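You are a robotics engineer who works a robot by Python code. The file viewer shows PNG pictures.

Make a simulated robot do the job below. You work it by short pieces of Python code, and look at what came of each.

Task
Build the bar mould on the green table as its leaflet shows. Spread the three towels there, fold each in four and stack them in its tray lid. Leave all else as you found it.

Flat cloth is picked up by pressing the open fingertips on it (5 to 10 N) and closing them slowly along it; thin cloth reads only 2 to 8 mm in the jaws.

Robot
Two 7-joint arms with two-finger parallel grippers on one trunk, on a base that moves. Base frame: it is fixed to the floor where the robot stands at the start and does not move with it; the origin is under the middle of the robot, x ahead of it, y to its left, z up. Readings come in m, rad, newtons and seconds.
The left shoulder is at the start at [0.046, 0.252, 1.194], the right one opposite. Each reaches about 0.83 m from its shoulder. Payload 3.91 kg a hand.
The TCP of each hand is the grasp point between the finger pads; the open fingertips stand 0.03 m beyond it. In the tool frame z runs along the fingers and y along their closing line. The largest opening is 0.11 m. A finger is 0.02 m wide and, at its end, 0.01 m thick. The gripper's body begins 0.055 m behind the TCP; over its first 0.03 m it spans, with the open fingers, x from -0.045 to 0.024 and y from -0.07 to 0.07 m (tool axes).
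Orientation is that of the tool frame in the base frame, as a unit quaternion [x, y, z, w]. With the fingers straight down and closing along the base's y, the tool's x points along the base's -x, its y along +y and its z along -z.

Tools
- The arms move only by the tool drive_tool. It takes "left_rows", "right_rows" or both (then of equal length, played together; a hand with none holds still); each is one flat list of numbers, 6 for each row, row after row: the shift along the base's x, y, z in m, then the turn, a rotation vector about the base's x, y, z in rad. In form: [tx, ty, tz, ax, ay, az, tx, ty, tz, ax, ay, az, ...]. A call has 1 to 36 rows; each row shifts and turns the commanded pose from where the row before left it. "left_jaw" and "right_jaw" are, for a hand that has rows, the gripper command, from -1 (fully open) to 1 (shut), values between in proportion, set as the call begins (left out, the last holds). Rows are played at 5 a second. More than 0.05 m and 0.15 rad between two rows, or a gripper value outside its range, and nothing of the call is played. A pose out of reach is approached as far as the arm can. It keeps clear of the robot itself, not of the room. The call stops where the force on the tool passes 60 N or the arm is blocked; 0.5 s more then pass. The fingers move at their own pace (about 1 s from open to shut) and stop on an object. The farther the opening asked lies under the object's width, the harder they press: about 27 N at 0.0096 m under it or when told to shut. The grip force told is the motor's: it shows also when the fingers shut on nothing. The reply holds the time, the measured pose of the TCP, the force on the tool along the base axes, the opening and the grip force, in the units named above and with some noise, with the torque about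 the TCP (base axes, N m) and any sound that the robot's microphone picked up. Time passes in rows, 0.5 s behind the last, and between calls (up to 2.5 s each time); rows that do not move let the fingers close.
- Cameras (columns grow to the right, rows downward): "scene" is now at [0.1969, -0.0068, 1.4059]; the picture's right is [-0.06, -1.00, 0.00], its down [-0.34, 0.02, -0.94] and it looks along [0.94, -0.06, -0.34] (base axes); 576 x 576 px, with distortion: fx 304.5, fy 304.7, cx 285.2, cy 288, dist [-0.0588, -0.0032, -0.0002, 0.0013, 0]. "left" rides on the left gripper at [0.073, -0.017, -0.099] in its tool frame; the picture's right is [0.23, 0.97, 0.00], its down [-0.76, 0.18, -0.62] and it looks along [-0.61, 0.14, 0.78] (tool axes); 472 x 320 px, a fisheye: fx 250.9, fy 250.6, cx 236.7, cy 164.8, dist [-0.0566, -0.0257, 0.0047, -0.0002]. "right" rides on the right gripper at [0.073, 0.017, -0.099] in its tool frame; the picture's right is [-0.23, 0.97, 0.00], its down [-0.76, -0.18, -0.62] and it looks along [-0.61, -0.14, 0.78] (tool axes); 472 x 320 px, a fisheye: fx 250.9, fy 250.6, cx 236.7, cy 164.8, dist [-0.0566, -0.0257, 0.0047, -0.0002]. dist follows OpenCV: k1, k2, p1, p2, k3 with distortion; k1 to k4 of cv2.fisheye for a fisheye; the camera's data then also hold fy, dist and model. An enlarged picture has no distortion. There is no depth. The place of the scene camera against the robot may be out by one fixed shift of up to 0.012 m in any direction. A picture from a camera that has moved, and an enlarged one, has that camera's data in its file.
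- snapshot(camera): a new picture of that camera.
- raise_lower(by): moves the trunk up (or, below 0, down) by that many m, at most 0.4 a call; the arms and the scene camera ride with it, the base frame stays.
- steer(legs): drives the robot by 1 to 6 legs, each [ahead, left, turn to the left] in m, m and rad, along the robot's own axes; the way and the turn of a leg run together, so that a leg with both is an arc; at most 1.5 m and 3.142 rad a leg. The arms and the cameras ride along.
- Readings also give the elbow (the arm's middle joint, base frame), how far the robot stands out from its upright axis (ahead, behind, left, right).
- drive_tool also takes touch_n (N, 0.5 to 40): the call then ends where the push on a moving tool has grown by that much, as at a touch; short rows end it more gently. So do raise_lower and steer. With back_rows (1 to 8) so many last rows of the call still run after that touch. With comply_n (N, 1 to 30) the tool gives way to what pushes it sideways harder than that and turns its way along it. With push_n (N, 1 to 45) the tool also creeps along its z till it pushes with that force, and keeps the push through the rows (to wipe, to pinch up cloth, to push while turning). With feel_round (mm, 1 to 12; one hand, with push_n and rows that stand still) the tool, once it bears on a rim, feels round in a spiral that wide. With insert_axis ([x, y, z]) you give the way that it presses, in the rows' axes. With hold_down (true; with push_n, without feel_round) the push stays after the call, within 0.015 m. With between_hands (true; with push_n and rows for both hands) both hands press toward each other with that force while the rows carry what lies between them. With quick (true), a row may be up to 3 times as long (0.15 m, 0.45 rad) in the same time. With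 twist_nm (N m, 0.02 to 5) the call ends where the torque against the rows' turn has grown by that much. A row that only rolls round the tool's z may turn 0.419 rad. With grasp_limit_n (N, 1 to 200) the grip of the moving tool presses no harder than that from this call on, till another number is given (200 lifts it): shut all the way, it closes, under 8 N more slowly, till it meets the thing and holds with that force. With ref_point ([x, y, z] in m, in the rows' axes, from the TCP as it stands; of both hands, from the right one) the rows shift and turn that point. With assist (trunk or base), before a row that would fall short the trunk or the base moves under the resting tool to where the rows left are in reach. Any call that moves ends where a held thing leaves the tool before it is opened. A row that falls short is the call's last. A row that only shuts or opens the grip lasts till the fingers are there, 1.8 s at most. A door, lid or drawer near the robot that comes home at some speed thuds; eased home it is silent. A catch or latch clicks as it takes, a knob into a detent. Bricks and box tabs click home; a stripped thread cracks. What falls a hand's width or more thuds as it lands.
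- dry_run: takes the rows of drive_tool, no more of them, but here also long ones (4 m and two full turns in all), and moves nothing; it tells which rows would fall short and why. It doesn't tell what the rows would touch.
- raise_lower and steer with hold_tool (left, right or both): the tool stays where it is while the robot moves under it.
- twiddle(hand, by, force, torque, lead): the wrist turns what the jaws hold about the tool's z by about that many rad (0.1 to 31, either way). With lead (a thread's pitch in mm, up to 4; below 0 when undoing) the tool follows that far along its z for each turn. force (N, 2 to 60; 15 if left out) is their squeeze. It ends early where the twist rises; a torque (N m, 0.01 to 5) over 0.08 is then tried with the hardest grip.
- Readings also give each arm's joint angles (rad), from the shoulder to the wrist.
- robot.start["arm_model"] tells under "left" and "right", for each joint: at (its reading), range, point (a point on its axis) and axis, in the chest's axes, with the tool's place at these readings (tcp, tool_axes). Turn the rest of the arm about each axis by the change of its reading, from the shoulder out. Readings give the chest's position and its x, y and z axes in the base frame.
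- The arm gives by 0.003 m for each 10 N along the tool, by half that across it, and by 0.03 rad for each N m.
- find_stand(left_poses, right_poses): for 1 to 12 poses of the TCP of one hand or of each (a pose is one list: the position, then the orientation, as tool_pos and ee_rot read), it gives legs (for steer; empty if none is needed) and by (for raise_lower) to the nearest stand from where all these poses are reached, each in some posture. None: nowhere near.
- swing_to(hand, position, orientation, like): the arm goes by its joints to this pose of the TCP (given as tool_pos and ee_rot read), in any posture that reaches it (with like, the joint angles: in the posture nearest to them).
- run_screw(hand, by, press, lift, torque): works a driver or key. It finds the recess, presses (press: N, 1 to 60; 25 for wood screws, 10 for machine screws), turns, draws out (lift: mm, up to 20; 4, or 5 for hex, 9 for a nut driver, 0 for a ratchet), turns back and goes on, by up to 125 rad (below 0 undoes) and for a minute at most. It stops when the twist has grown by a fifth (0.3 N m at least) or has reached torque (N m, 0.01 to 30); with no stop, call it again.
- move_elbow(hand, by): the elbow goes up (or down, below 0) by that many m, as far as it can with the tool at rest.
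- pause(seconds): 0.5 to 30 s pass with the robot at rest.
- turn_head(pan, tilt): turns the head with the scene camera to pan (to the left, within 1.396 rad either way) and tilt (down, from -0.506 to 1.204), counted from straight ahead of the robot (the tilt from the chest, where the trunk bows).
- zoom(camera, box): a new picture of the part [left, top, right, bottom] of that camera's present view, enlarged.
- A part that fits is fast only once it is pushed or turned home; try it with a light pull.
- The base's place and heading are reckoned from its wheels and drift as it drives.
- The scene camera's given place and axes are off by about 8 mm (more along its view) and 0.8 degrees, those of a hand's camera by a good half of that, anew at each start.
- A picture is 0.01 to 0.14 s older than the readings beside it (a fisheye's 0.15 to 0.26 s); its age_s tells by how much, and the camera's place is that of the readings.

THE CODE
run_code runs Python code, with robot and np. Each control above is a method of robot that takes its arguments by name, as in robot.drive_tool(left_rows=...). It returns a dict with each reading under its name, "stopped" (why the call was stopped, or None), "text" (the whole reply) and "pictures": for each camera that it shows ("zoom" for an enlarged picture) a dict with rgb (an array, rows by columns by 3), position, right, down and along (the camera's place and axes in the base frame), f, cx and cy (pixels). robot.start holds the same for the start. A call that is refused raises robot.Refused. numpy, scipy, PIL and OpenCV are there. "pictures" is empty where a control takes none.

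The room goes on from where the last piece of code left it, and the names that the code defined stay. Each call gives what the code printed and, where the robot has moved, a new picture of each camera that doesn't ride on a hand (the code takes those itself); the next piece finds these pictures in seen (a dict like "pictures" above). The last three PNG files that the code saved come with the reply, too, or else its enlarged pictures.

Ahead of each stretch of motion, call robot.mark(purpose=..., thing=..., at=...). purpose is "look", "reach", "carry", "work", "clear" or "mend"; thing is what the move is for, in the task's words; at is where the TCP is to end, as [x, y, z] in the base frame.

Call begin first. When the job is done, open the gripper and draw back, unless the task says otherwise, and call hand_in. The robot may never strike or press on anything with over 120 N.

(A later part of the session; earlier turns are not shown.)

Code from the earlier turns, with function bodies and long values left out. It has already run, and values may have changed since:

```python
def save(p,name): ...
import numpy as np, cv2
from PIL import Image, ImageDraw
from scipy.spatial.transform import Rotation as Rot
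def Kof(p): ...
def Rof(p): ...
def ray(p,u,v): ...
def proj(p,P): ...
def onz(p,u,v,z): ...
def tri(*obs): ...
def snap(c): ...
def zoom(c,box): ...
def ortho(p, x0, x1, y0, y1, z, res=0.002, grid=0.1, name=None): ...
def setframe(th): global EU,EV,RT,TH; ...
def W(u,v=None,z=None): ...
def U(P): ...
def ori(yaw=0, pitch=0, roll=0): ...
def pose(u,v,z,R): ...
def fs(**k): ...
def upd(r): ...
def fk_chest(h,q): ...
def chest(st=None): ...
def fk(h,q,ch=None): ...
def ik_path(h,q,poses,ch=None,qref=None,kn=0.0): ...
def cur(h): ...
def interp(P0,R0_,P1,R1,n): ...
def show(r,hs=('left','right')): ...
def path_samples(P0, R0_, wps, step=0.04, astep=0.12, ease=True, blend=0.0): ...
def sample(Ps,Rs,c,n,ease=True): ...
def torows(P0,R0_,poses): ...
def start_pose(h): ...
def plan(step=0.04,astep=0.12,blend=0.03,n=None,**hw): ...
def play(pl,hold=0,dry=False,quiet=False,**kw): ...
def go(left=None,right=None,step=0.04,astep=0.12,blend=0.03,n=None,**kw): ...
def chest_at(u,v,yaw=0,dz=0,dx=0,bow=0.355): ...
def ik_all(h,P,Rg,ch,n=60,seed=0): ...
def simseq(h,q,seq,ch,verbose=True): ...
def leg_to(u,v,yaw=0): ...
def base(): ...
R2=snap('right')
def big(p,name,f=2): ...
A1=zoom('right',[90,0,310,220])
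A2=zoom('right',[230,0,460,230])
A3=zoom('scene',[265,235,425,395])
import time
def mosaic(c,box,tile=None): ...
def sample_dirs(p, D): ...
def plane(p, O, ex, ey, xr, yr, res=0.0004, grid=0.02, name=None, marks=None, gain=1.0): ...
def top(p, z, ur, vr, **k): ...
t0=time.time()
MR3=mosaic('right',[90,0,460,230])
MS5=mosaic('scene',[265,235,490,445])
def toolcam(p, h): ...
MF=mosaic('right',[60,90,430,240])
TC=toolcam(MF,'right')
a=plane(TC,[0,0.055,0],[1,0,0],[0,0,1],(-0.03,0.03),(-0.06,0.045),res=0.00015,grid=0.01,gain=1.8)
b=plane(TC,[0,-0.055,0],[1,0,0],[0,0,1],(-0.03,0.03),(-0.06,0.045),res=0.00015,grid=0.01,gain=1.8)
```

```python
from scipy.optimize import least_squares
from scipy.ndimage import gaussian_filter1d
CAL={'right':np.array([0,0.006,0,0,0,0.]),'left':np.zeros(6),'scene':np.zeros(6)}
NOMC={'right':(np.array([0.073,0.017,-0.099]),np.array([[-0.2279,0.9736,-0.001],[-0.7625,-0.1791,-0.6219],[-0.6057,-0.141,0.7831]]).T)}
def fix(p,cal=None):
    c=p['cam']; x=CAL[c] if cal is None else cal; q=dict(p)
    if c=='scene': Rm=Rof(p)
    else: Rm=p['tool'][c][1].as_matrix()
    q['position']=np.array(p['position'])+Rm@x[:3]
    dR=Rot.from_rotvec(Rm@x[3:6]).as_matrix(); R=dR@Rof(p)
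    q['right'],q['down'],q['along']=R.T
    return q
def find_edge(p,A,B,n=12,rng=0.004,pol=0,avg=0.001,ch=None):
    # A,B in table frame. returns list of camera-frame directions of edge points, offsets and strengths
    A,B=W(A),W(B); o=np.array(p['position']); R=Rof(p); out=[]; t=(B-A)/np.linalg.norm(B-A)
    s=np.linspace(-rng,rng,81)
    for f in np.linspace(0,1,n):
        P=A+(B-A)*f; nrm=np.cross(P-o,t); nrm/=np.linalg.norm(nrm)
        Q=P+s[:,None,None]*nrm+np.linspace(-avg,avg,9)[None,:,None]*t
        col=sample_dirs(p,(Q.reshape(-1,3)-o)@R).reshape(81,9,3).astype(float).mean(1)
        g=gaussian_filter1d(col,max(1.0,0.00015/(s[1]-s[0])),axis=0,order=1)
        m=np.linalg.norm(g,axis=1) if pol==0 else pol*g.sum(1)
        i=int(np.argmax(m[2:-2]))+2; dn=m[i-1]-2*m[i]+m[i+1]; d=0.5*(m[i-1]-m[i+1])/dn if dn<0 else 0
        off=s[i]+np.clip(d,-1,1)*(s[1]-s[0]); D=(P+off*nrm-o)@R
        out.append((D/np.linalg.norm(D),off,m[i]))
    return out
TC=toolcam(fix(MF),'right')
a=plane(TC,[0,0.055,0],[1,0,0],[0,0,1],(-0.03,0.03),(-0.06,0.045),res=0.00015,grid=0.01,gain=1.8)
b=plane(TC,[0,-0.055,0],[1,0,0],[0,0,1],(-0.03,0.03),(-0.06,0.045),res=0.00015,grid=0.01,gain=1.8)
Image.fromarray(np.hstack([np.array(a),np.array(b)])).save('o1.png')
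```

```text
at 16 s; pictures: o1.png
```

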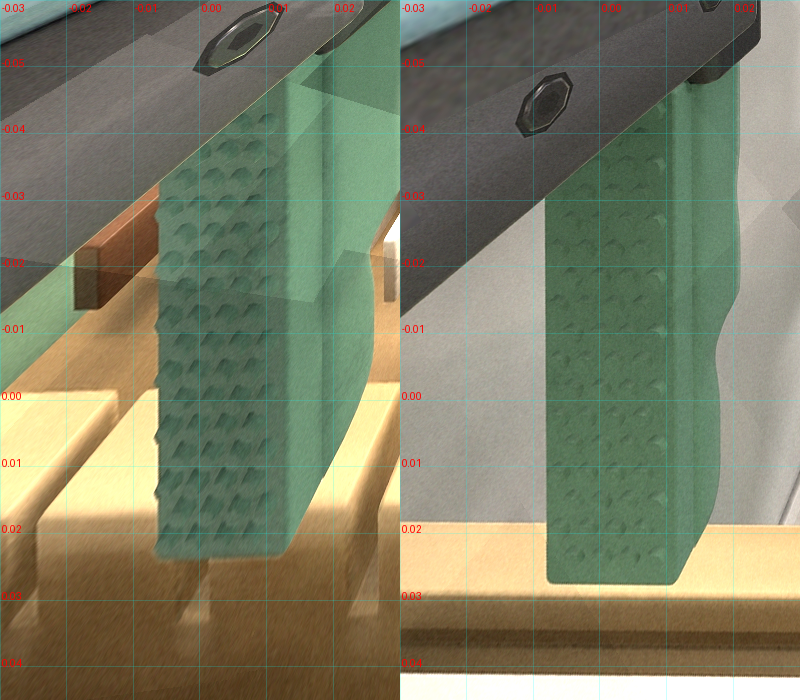

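```python
def dir_of(p,P):  # table-frame point -> camera-frame unit direction
    D=(W(P)-p['position'])@Rof(p); return D/np.linalg.norm(D)
TC=toolcam(fix(MF,np.array([0,0.006,0,0,0,0.])),'right')
FO=[]  # (dir, kind, side)
def fo(side,kind,px,py):
    FO.append((dir_of(TC,[-0.03+0.00015*px,0.055*side,-0.06+0.00015*py]),kind,side))
for a in [(158.5,190),(158.5,540)]: fo(1,'far',*a)
for a in [(288,90),(287,540)]: fo(1,'near',*a)
for a in [(170,557),(275,556)]: fo(1,'tip',*a)
for a in [(145,200),(147,575)]: fo(-1,'far',*a)
for a in [(272,110),(274,575)]: fo(-1,'near',*a)
for a in [(156,583),(268,584)]: fo(-1,'tip',*a)
def line_res(p,D,A,B):
    # angular distance of direction D (cam frame) from the plane through the camera and line AB (table frame)
    n=np.cross(W(A)-p['position'],W(B)-p['position']); n/=np.linalg.norm(n); return (Rof(p)@D)@n
def finger_res(x,hw,wo,MF=MF,FO=FO,h='right'):
    T=toolcam(fix(MF,x),h); o=[]
    for D,kind,s in FO:
        y=s*wo
        A,B={'far':([-hw,y,0],[-hw,y,0.03]),'near':([hw,y,0],[hw,y,0.03]),'tip':([-hw,y,0.03],[hw,y,0.03])}[kind]
        o.append(line_res(T,D,A,B)/0.0008)
    return o
def f(x): return np.r_[finger_res(x[:6],x[6],x[7]),x[:3]/0.004,x[3:6]/0.006,(x[6]-0.01)/0.0005,(x[7]-0.055)/0.0003]
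s=least_squares(f,np.r_[CAL['right'],0.01,0.055],x_scale=0.001); print(s.x*1000,s.fun.round(1)); print(np.sqrt(np.diag(np.linalg.inv(s.jac.T@s.jac)))*1000)
CAL['right']=s.x[:6].copy()
top(fix(MR3),0.765,(0.44,0.80),(-0.50,-0.08),name='o1.png')
R2['cam']='right'; R2['tool']={'right':(W(0.5548,-0.0407,0.9997),ori(0))}
top(fix(R2),0.765,(0.44,0.80),(-0.50,-0.08),name='o2.png')
```

```text
[-1.4394  4.3548  3.5603 -3.0181 -2.2682 -6.7002  9.6099 55.0714] [-1.5 -0.2  0.9  0.9  0.3 -0.4 -0.8 -0.6  0.7  0.7 -0.1 -0.  -0.4  1.1  0.9 -0.5 -0.4 -1.1 -0.8  0.2]
[0.4325 0.358  0.6999 1.2137 1.8911 2.5382 0.0815 0.2927]
at 16 s; pictures: o1.png, o2.png
```

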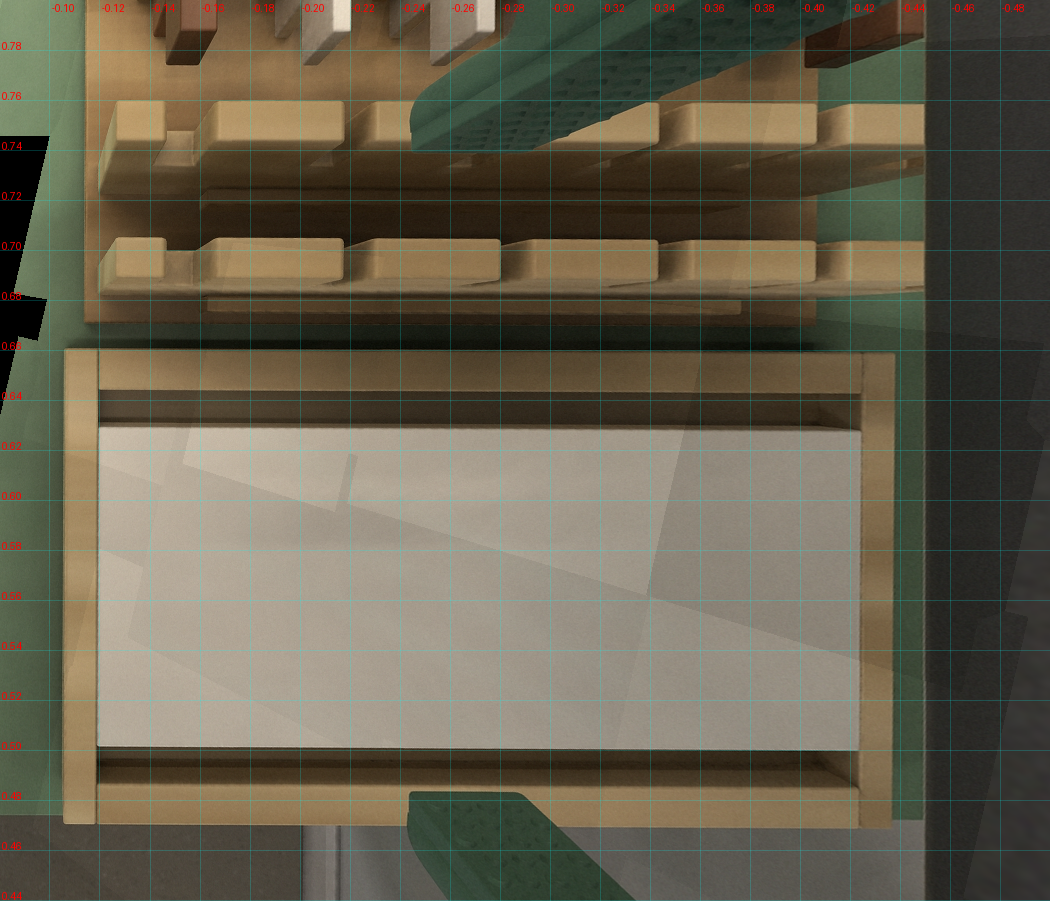

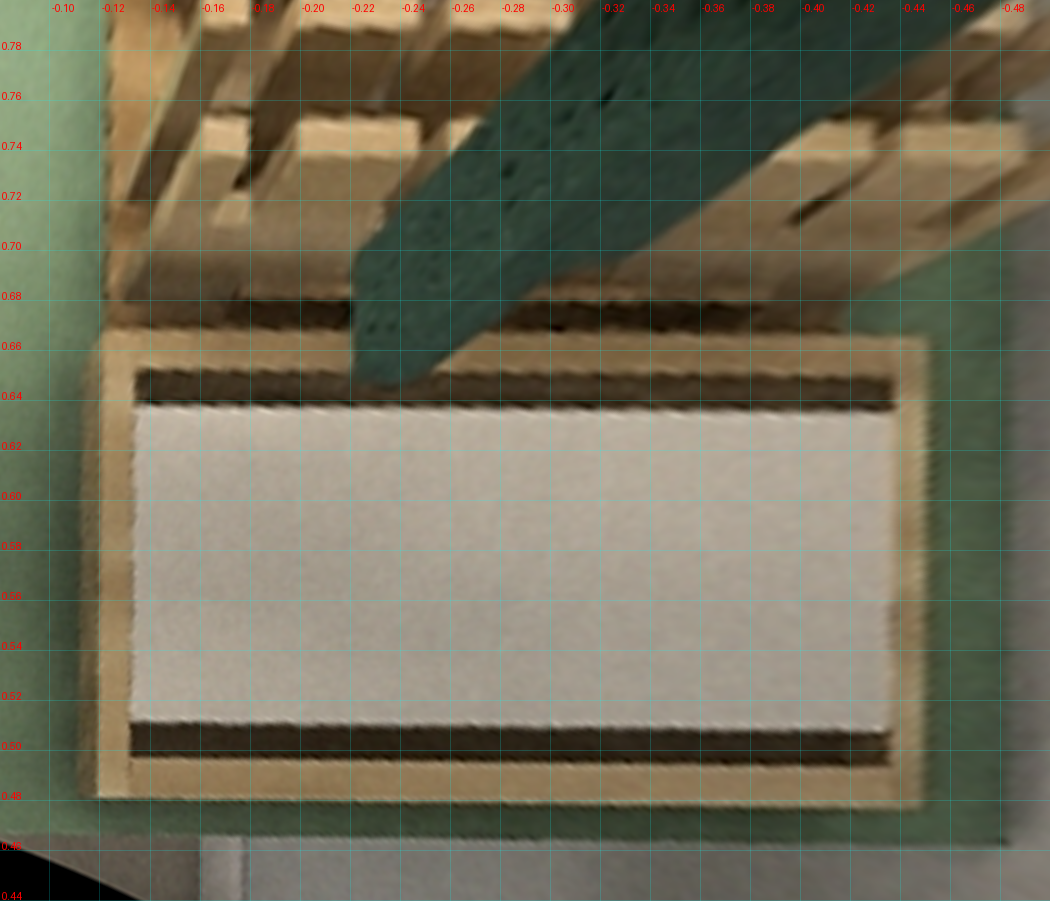

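```python
def jaw(w): return float(np.clip(1-w/0.055,-1,1))
def mk(purpose,thing,p): robot.mark(purpose=purpose,thing=thing,at=[float(x) for x in W(p)])
mk('reach','first long side (comb) of the bar mould',(0.689,-0.272,0.82))
r=go(right=[(W(0.685,-0.205,0.89),ori(-90,0))],right_jaw=jaw(0.032))
MR4=mosaic('right',[20,0,460,240])
big(MR4,'r.png')
top(fix(MR4),0.765,(0.44,0.80),(-0.50,-0.08),name='o1.png')
top(fix(MR4),0.825,(0.62,0.98),(-0.50,-0.08),name='o2.png')
```

```text
t=17.0 stopped=None
 right uvz=[ 0.6849 -0.205   0.8887] zax=[-0.002  0.004 -1.   ] yax=[ 1.     0.006 -0.002] F=[ 0.1 -0.5 -0.5] Tq=[0.07 0.02 0.01] w=0.0320 g=0.0 elbow=[ 0.403 -0.331  1.079] q=[ 1.35  0.87 -1.03  1.49  1.21 -1.61  2.07]
  >> right joints allow a turn about the tool's z of: [0.873, -5.061]
at 17 s; pictures: scene, r.png, o1.png, o2.png
```

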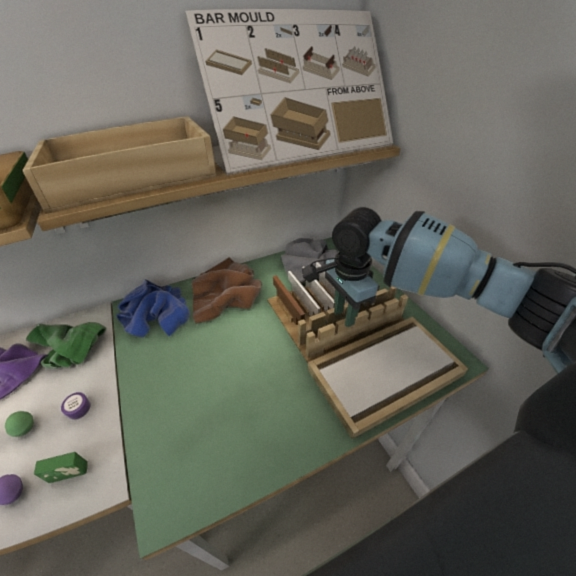

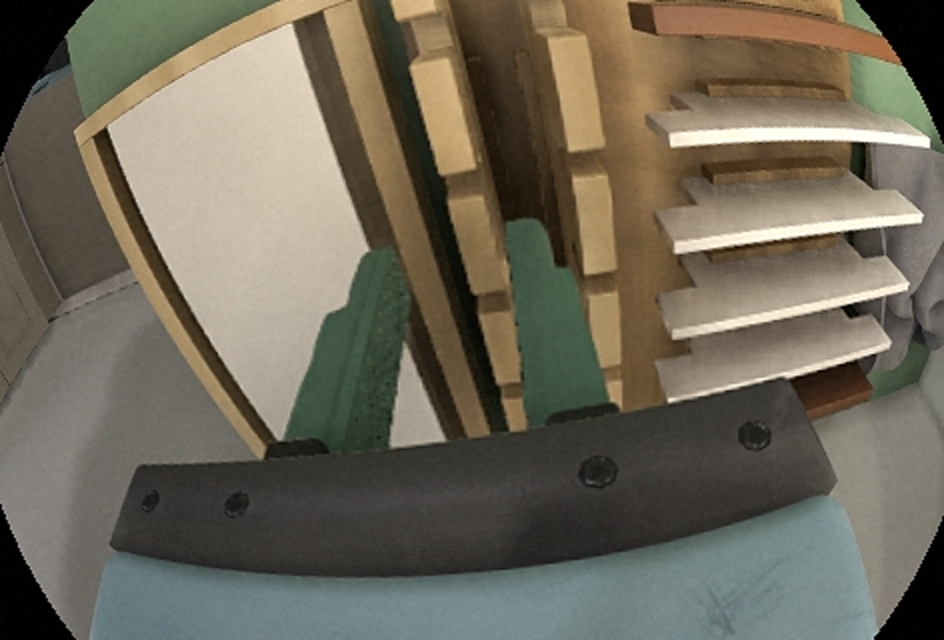

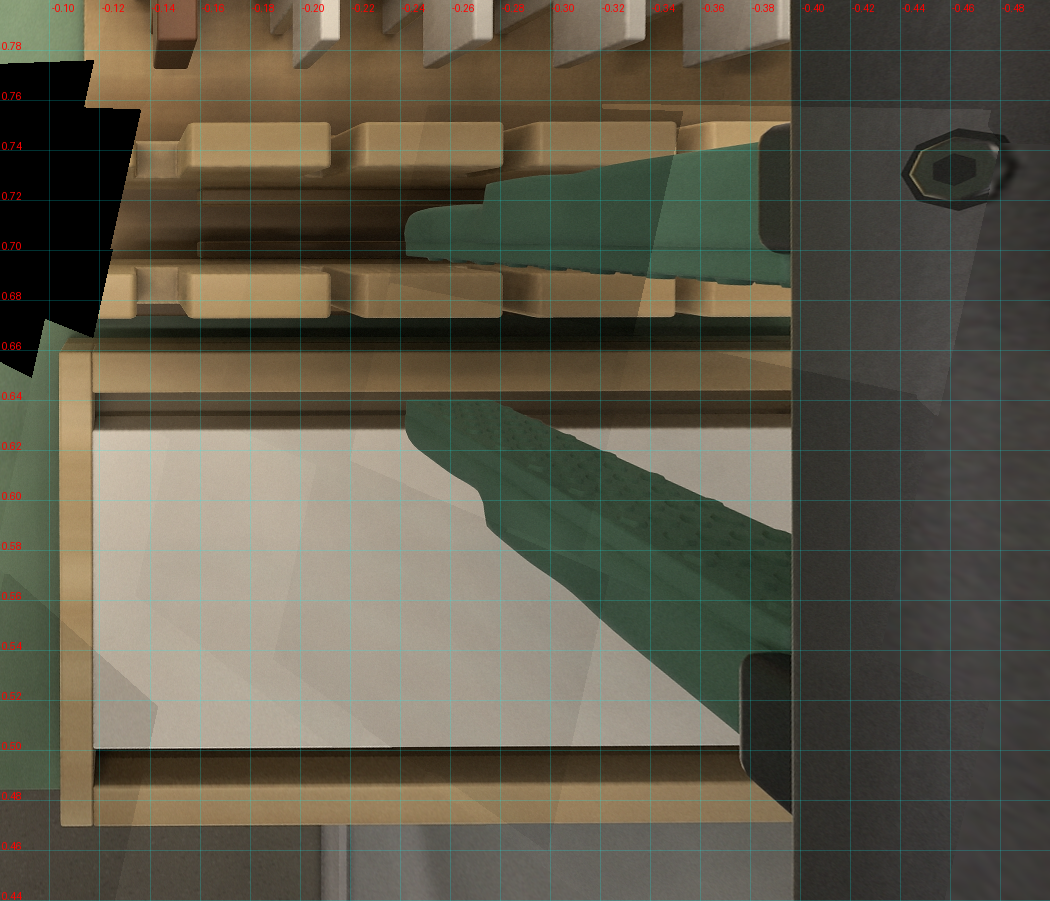

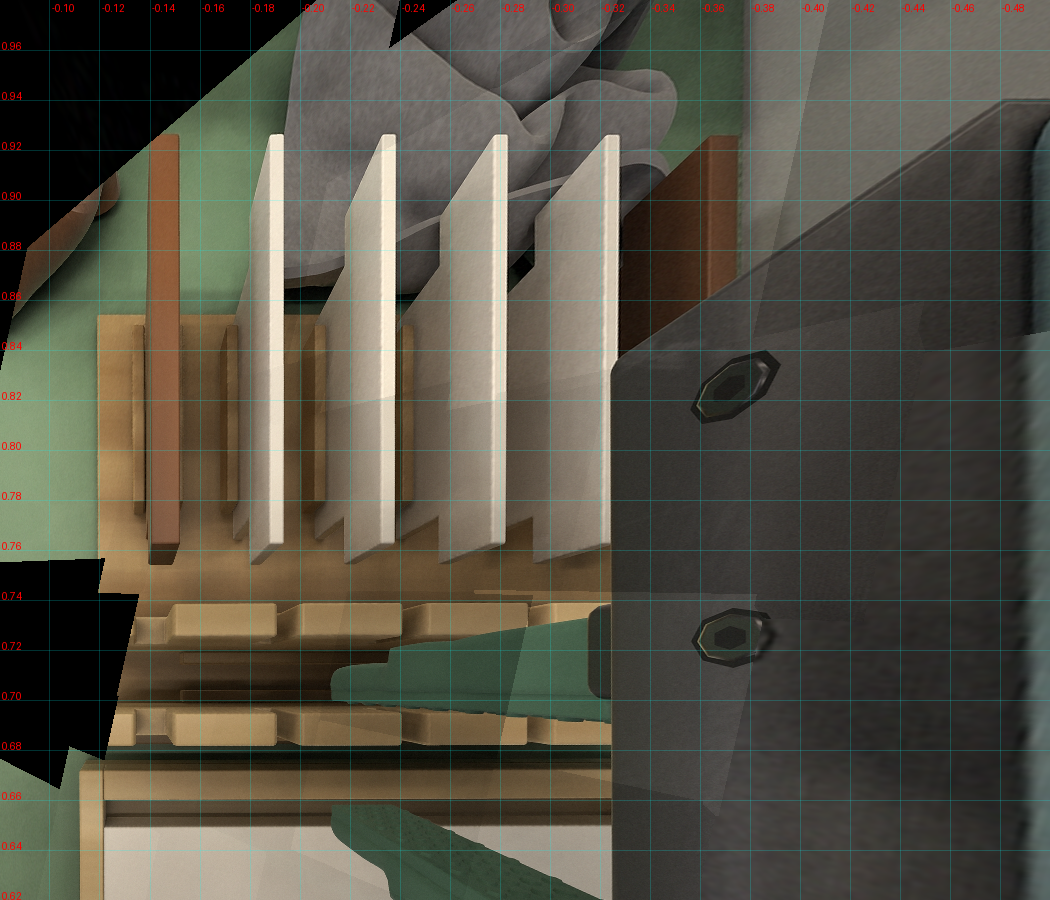

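```python
def tf(c,yaw,pts):
    R=Rot.from_euler('z',yaw).as_matrix(); return np.array(pts,float)@R.T+np.array(c)
def base_edges(b):
    uc,vc,zt,yaw,Wo,Lo,Li,Wp,Wg=b; m=0.004
    E={'pn':[(-Wp,Li-m,0),(-Wp,-Li+m,0)],'pf':[(Wp,Li-m,0),(Wp,-Li+m,0)],'pl':[(-Wp+m,Li,0),(Wp-m,Li,0)],'pr':[(-Wp+m,-Li,0),(Wp-m,-Li,0)],
       'gn':[(-Wg,Li-m,0),(-Wg,-Li+m,0)],'gf':[(Wg,Li-m,0),(Wg,-Li+m,0)],'on':[(-Wo,Lo-m,0),(-Wo,-Lo+m,0)],'of':[(Wo,Lo-m,0),(Wo,-Lo+m,0)],
       'ol':[(-Wo+m,Lo,0),(Wo-m,Lo,0)],'or':[(-Wo+m,-Lo,0),(Wo-m,-Lo,0)]}
    return {k:tf([uc,vc,zt],yaw,v) for k,v in E.items()}
def adj(p,x):
    q=dict(p); q['position']=np.array(p['position'])+W(x[:3]); R=Rot.from_rotvec(W(x[3:6])).as_matrix()@Rof(p); q['right'],q['down'],q['along']=R.T; return q
def gather(p,E,keys,rng=0.002,n=14,minm=1.5):
    obs=[]
    for k in keys:
        for D,off,m in find_edge(p,*E[k],n=n,rng=rng):
            if m>minm and abs(off)<rng*0.9: obs.append((k,D))
    return obs
def eres(p,E,obs,scale=True):
    o=[]; R=Rof(p); c=np.array(p['position']); N={}
    for k,D in obs:
        if k not in N:
            A,B=W(E[k][0])-c,W(E[k][1])-c; n=np.cross(A,B); N[k]=R.T@n/np.linalg.norm(n)*np.linalg.norm((A+B)/2)
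        o.append(D@N[k])
    return np.array(o)
B=np.array([0.565,-0.2715,0.762,0,0.0955,0.167,0.1535,0.0645,0.0795])
# scene: initial pose from the white plate's corners
cs=[dir_of(MS5,[*x,0.755]) for x in [(0.6572,-0.1316),(0.6596,-0.4372),(0.5302,-0.1316),(0.5312,-0.4368)]]
Pc=[(0.6295,-0.118),(0.6295,-0.425),(0.5005,-0.118),(0.5005,-0.425)]
f=lambda x: np.r_[np.concatenate([(dir_of(adj(MS5,x),[*P,0.762])-c)/0.0007 for P,c in zip(Pc,cs)]),x[:3]/0.01,x[3:]/0.012]
xs5=least_squares(f,np.zeros(6),x_scale=0.01).x; print(xs5)
pics=[fix(MR3),fix(MR4),MS5]; X=[np.zeros(6),np.zeros(6),xs5]
keys=[['pn','pf','pl','pr','gn','gf','on','of','ol','or'],['pn','pf','pl','gn','gf','on','of','ol'],['pn','pf','pl','pr','gn','gf','of','or']]
for it,rg in enumerate((0.004,0.0015,0.001)):
    E=base_edges(B); OB=[gather(adj(p,x),E,k,rng=rg) for p,x,k in zip(pics,X,keys)]
    def f(z):
        E=base_edges(z[:9]); o=[]
        for i,(p,ob) in enumerate(zip(pics,OB)):
            x=z[9+6*i:15+6*i]; e=eres(adj(p,x),E,ob)/0.0002; o.append(np.sign(e)*np.sqrt(np.log1p(e*e)))
            o.append(x/([0.0007]*3+[0.003]*3 if i<2 else [0.012]*3+[0.012]*3))
        return np.concatenate(o)
    s=least_squares(f,np.r_[B,np.concatenate(X)],x_scale=0.001); B=s.x[:9]; X=list(s.x[9:].reshape(-1,6))
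    print(B,[len(o) for o in OB],[np.median(np.abs(eres(adj(p,x),base_edges(B),o))).round(5) for p,x,o in zip(pics,X,OB)])
print(np.array(X)*1000)
SC5=adj(MS5,X[2])
plane(SC5,[0.682,0,0],[0,1,0],[0,0,1],(-0.10,-0.45),(0.85,0.72),res=0.00025,grid=0.01,name='o1.png',gain=1.3)
top(SC5,B[2],(0.44,0.80),(-0.50,-0.08),name='o2.png',marks=list(base_edges(B).values()))
```

```text
[-0.0269  0.0131  0.0171  0.0064  0.0066 -0.0027]
[ 0.5674 -0.2657  0.772  -0.0011  0.0926  0.1612  0.1481  0.0622  0.0766] [138, 104, 112] [np.float64(6e-05), np.float64(6e-05), np.float64(3e-05)]
[ 0.5672 -0.2659  0.7716 -0.001   0.0927  0.1614  0.1483  0.0623  0.0767] [137, 100, 111] [np.float64(7e-05), np.float64(6e-05), np.float64(4e-05)]
[ 0.5672 -0.2659  0.7715 -0.001   0.0927  0.1614  0.1483  0.0623  0.0768] [135, 100, 102] [np.float64(7e-05), np.float64(6e-05), np.float64(4e-05)]
[[ -0.0917  -0.0306  -1.0656   2.4742   2.2279   3.2493]
 [  0.1667   0.0208   1.0369  -3.2281   2.8238  -3.4873]
 [-21.5098   2.4846   8.6597  12.4869  -0.3135  -1.8228]]
at 17 s; pictures: o1.png, o2.png
```

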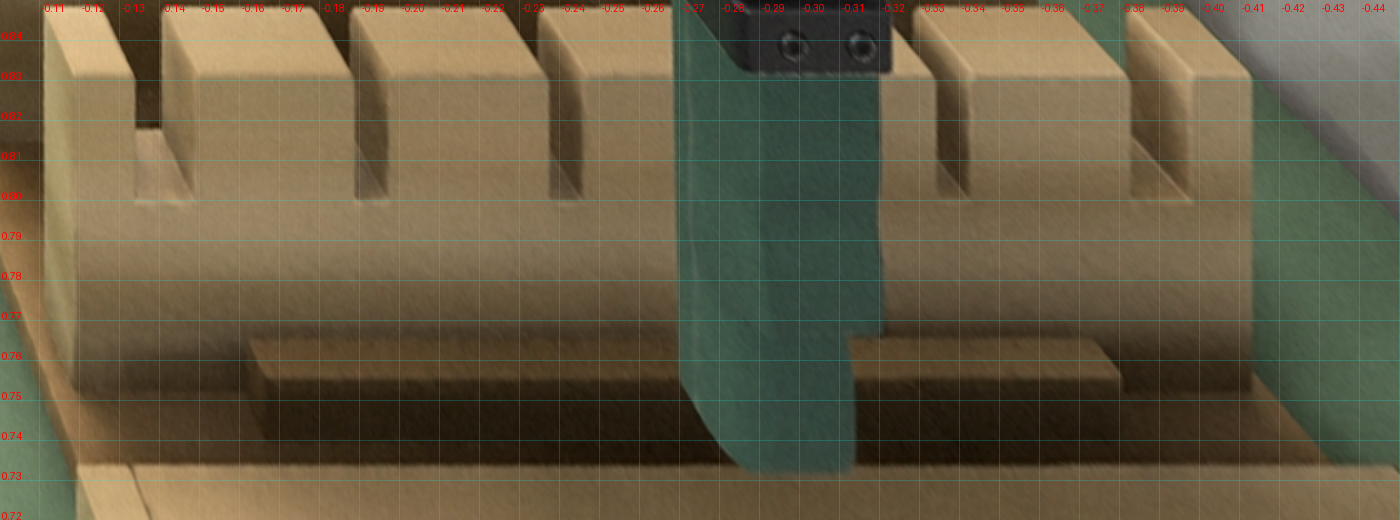

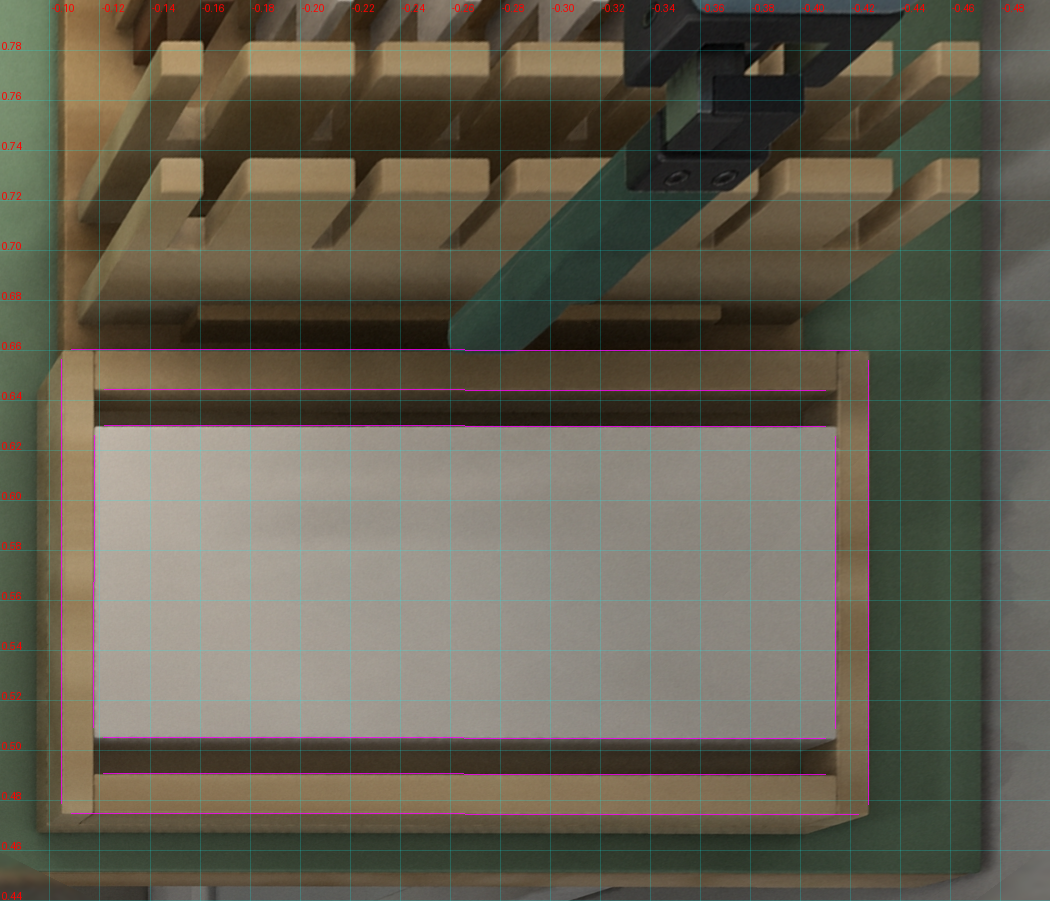

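```python
r=go(right=[(W(0.689,-0.268,0.878),ori(-90,0)),(W(0.689,-0.268,0.826),ori(-90,0))],step=0.025,blend=0.012)
MR5=mosaic('right',[60,0,400,230]); big(MR5,'r.png')
top(fix(MR5),0.830,(0.64,0.76),(-0.33,-0.17),res=0.00015,grid=0.01,name='o1.png')
for i in range(3):
    p=snap('right'); print(p['position'],p['along'],p['right'])
```

```text
t=18.5 stopped=None
 right uvz=[ 0.6884 -0.2678  0.8272] zax=[ 0.01  0.   -1.  ] yax=[ 1.    -0.004  0.01 ] F=[ 0.1 -0.4 -0.3] Tq=[0.05 0.02 0.  ] w=0.0320 g=0.1 elbow=[ 0.39  -0.335  1.066] q=[ 1.27  0.89 -1.05  1.29  1.19 -1.44  1.89]
  >> right joints allow a turn about the tool's z of: [2.269, -4.887]
[ 0.613  -0.3984  0.9263] [-0.3135 -0.5364 -0.7837] [ 0.8566 -0.5158  0.0104]
[ 0.613  -0.3984  0.9263] [-0.3135 -0.5364 -0.7837] [ 0.8566 -0.5158  0.0104]
[ 0.613  -0.3984  0.9263] [-0.3135 -0.5364 -0.7837] [ 0.8566 -0.5158  0.0104]
at 18 s; pictures: scene, r.png, o1.png
```

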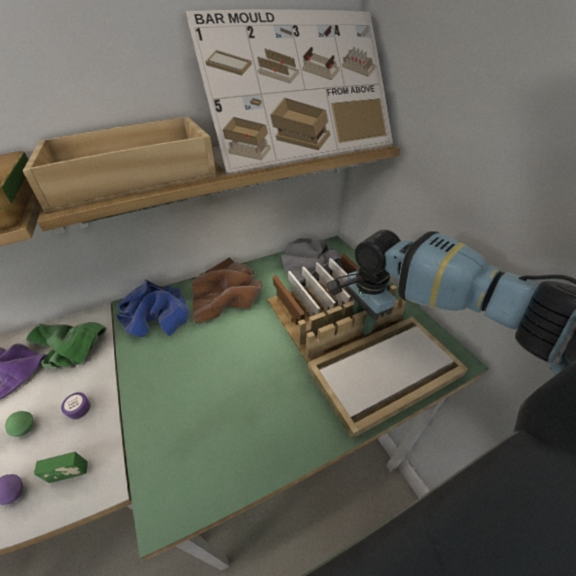

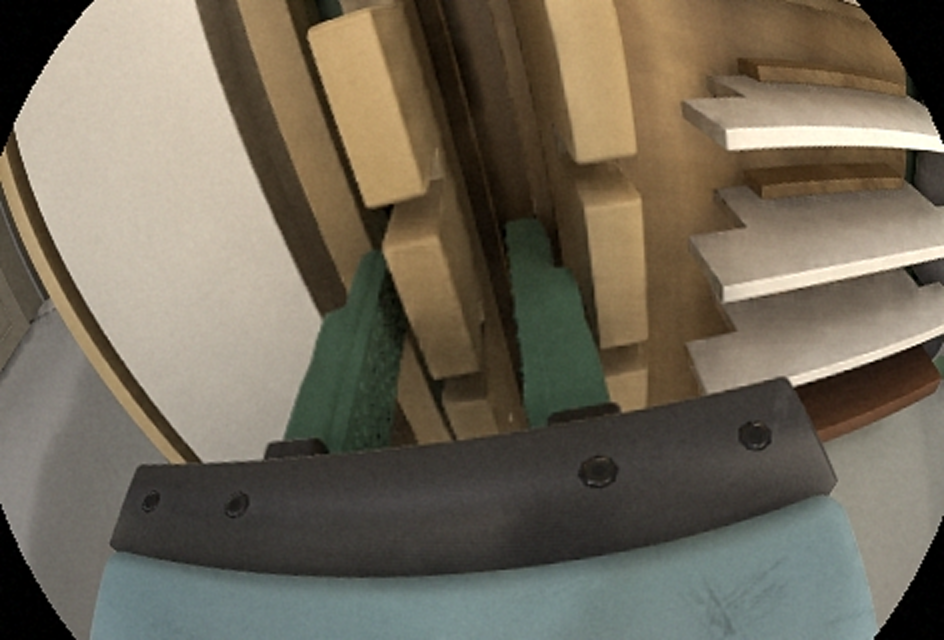

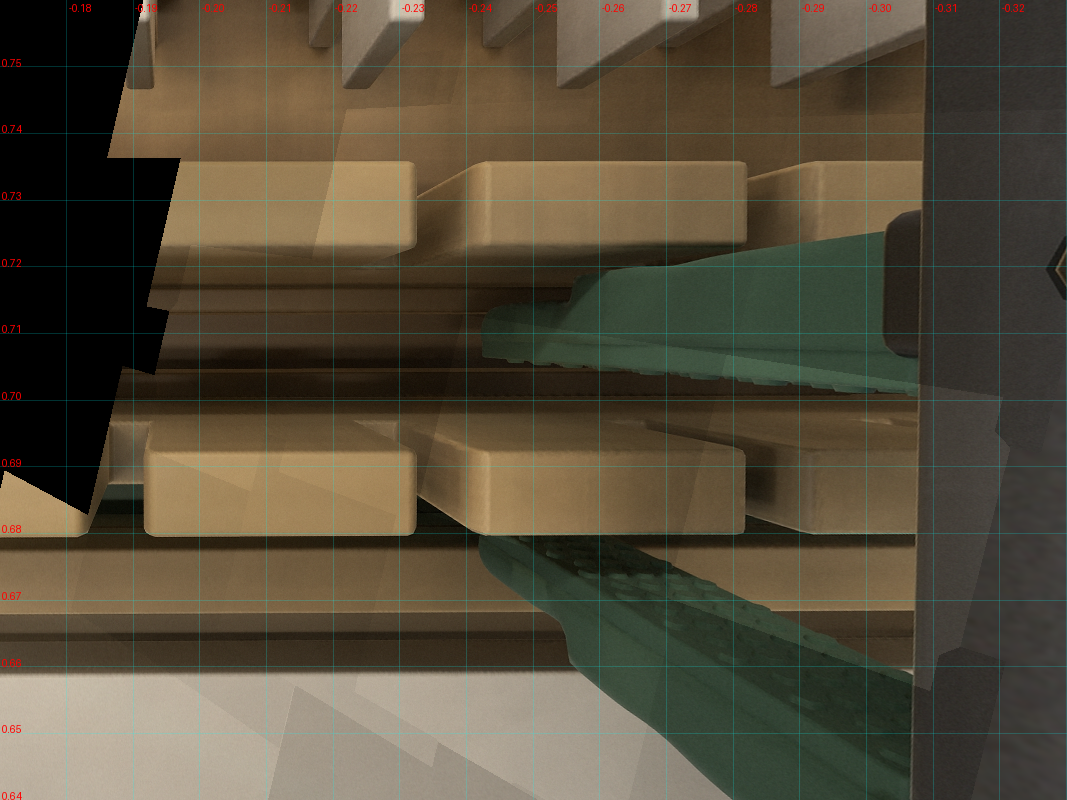

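```python
r=robot.snapshot(camera='right'); print({k:v for k,v in r.items() if k!='pictures'}); p=r['pictures']['right']; print({k:v for k,v in p.items() if k!='rgb'})
print([ (t['age_s']) for t in MR5['tiles']][:10], MR5['age_s'])
print(np.abs(p['rgb'].astype(int)-MR5['rgb']).mean())
print(U(fix(MR3)['position']),U(fix(MR4)['position']),U(fix(MR5)['position']))
for M in (MR3,MR4,MR5):
    T=toolcam(M,'right'); print(U(T['position']),U(T['right']),U(T['along']))
top(fix(MR5),0.7715,(0.44,0.80),(-0.40,-0.15),name='o1.png',marks=list(base_edges(B).values()))
```

```text
{'stopped': None, 'text': 'taken', 'taken': ''}
{'position': array([ 0.613 , -0.3984,  0.9263]), 'right': array([ 0.8566, -0.5158,  0.0104]), 'down': array([-0.4098, -0.668 ,  0.6212]), 'along': array([-0.3135, -0.5364, -0.7837]), 'f': 250.9, 'cx': 236.7, 'cy': 164.8, 'fy': 250.6, 'dist': array([-0.0566, -0.0257,  0.0047, -0.0002]), 'model': 'fisheye', 'age_s': 0.249}
[0.249, 0.249, 0.249, 0.249, 0.249, 0.249, 0.249, 0.249, 0.249, 0.249] 0.249
3.7389477401129945
[ 0.662  -0.0983  1.0557] [ 0.7057 -0.1334  0.9844] [ 0.7092 -0.1959  0.9228]
[ 0.0735  0.0167 -0.0991] [-0.2279  0.9736 -0.001 ] [-0.6057 -0.141   0.7831]
[ 0.0733  0.0167 -0.099 ] [-0.2302  0.9731 -0.0019] [-0.6065 -0.1419  0.7824]
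[ 0.0735  0.0171 -0.0989] [-0.2289  0.9734 -0.0007] [-0.6067 -0.1421  0.7822]
at 18 s; pictures: o1.png
```

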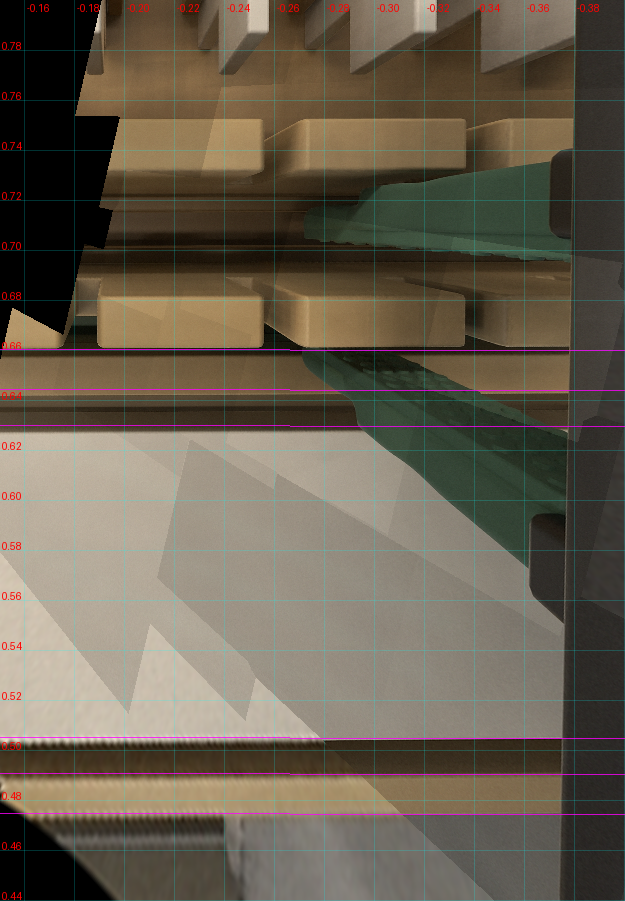

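```python
def set_nom(M,h):
    P,Rr=M['tool'][h]; NOMC[h]=(Rr.inv().apply(np.array(M['position'])-P),Rr.inv().as_matrix()@Rof(M))
set_nom(MR3,'right')
def toolpose(p,h):
    t,Rn=NOMC[h]; R=Rof(p)@Rn.T; return np.array(p['position'])-R@t,Rot.from_matrix(R)
def hmos(h,box):
    p=mosaic(h,box); p['tool'][h]=toolpose(p,h); return p
def tp(p):
    P,Rr=p['tool'][p['cam']]; return U(P),Rr
mk('reach','first long side (comb) of the bar mould',(0.6865,-0.267,0.826))
r=go(right=[(W(0.6865,-0.267,0.826),ori(-90,0))],n=2,hold=3,right_jaw=1)
MR6=hmos('right',[60,0,400,230]); big(MR6,'r.png')
T6=toolcam(fix(MR6),'right')
plane(T6,[0,0,-0.005],[1,0,0],[0,1,0],(0.10,-0.05),(-0.03,0.06),res=0.00012,grid=0.01,name='o1.png')
plane(T6,[0,0.006,0],[1,0,0],[0,0,1],(0.10,-0.15),(-0.02,0.10),res=0.0002,grid=0.01,name='o2.png')
```

```text
t=19.5 stopped=None
 right uvz=[ 0.6875 -0.2666  0.8258] zax=[-0.001 -0.004 -1.   ] yax=[ 1.     0.001 -0.001] F=[ 1.5 -1.2  0.2] Tq=[-0.1  -0.23  0.1 ] w=0.0118 g=26.7 elbow=[ 0.39  -0.334  1.066] q=[ 1.27  0.89 -1.06  1.29  1.19 -1.44  1.89]
  >> left_mean force: [0.09, 0.04, -0.06] | right_mean force: [1.46, -1.7, -0.23] | right joints allow a turn about the tool's z of: [2.269, -4.887]
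at 20 s; pictures: scene, r.png, o1.png, o2.png
```

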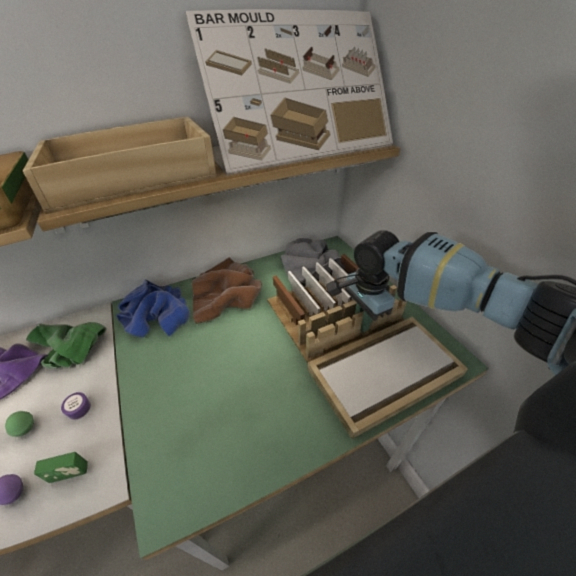

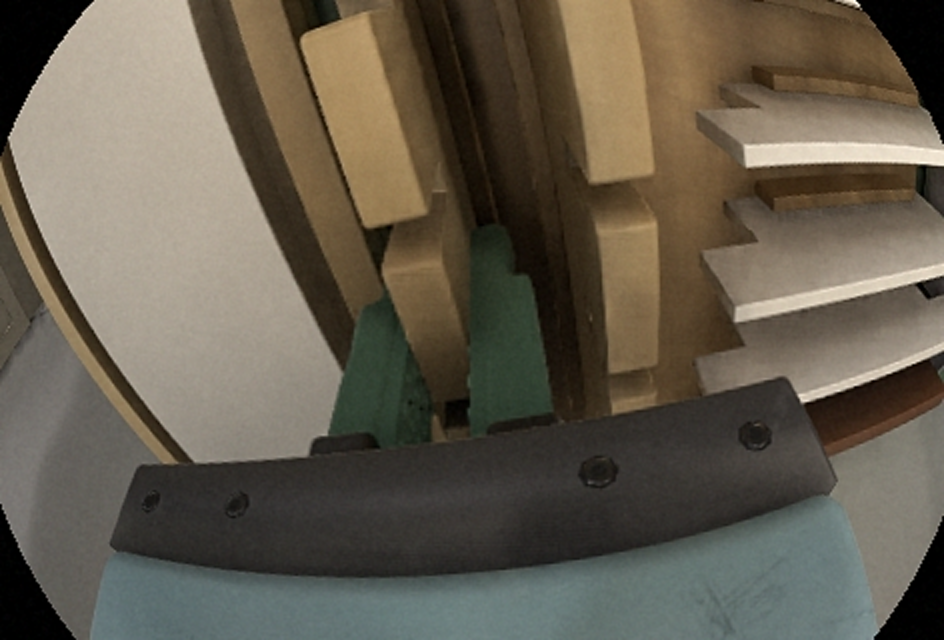

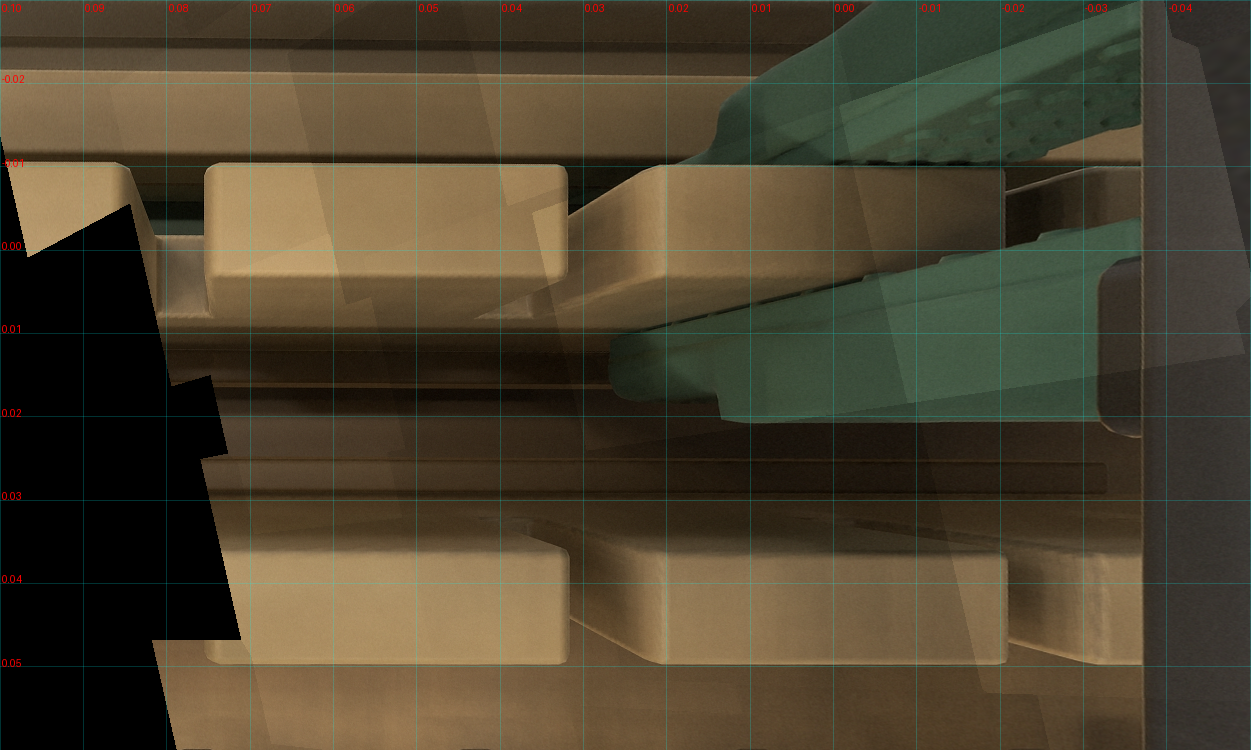

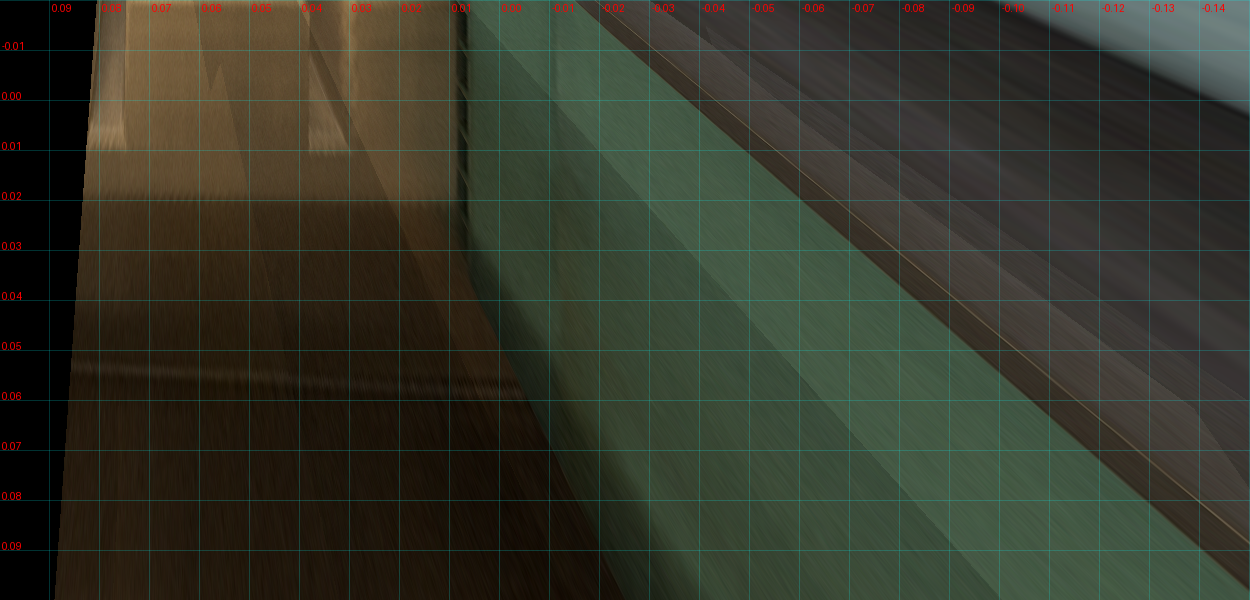

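```python
def comb_edges(c):
    # c: uc,vc,ztop,yaw,tiltv(about u),lean(about v),pitch,half thickness,half tooth ; edges on the top face, table frame
    uc,vc,zt,yaw,ru,rv,pt,ht,hw=c; E={}; R=Rot.from_rotvec([ru,rv,yaw]).as_matrix(); m=0.003
    for i in (-2,-1,0,1,2):
        a=i*pt; lo,hi=a-hw,a+hw
        E['n%d'%i]=[(-ht,lo+m+0.004,0),(-ht,hi-m-0.004,0)]; E['f%d'%i]=[(ht,lo+m+0.004,0),(ht,hi-m-0.004,0)]
        E['r%d'%i]=[(-ht+m,lo,0),(ht-m,lo,0)]; E['l%d'%i]=[(-ht+m,hi,0),(ht-m,hi,0)]
    return {k:np.array(v)@R.T+np.array([uc,vc,zt]) for k,v in E.items()}
def rob(e): return np.sign(e)*np.sqrt(np.log1p(e*e))
c3=U(fix(MR3)['position']); s_=0.959
B=np.r_[c3+(B[:3]-c3)*s_,B[3],B[4:]*s_]; print(B)
B0=B.copy()
top(fix(MR6),B[2],(0.44,0.80),(-0.40,-0.15),name='o1.png',marks=list(base_edges(B).values()))
top(fix(MR3),0.841,(0.64,0.92),(-0.40,-0.10),res=0.00025,grid=0.01,name='o2.png')
top(fix(MR6),0.841,(0.64,0.92),(-0.40,-0.10),res=0.00025,grid=0.01,name='o3.png')
```

```text
[ 0.5711 -0.259   0.7832 -0.001   0.0889  0.1548  0.1422  0.0598  0.0736]
at 20 s; pictures: o1.png, o2.png, o3.png
```

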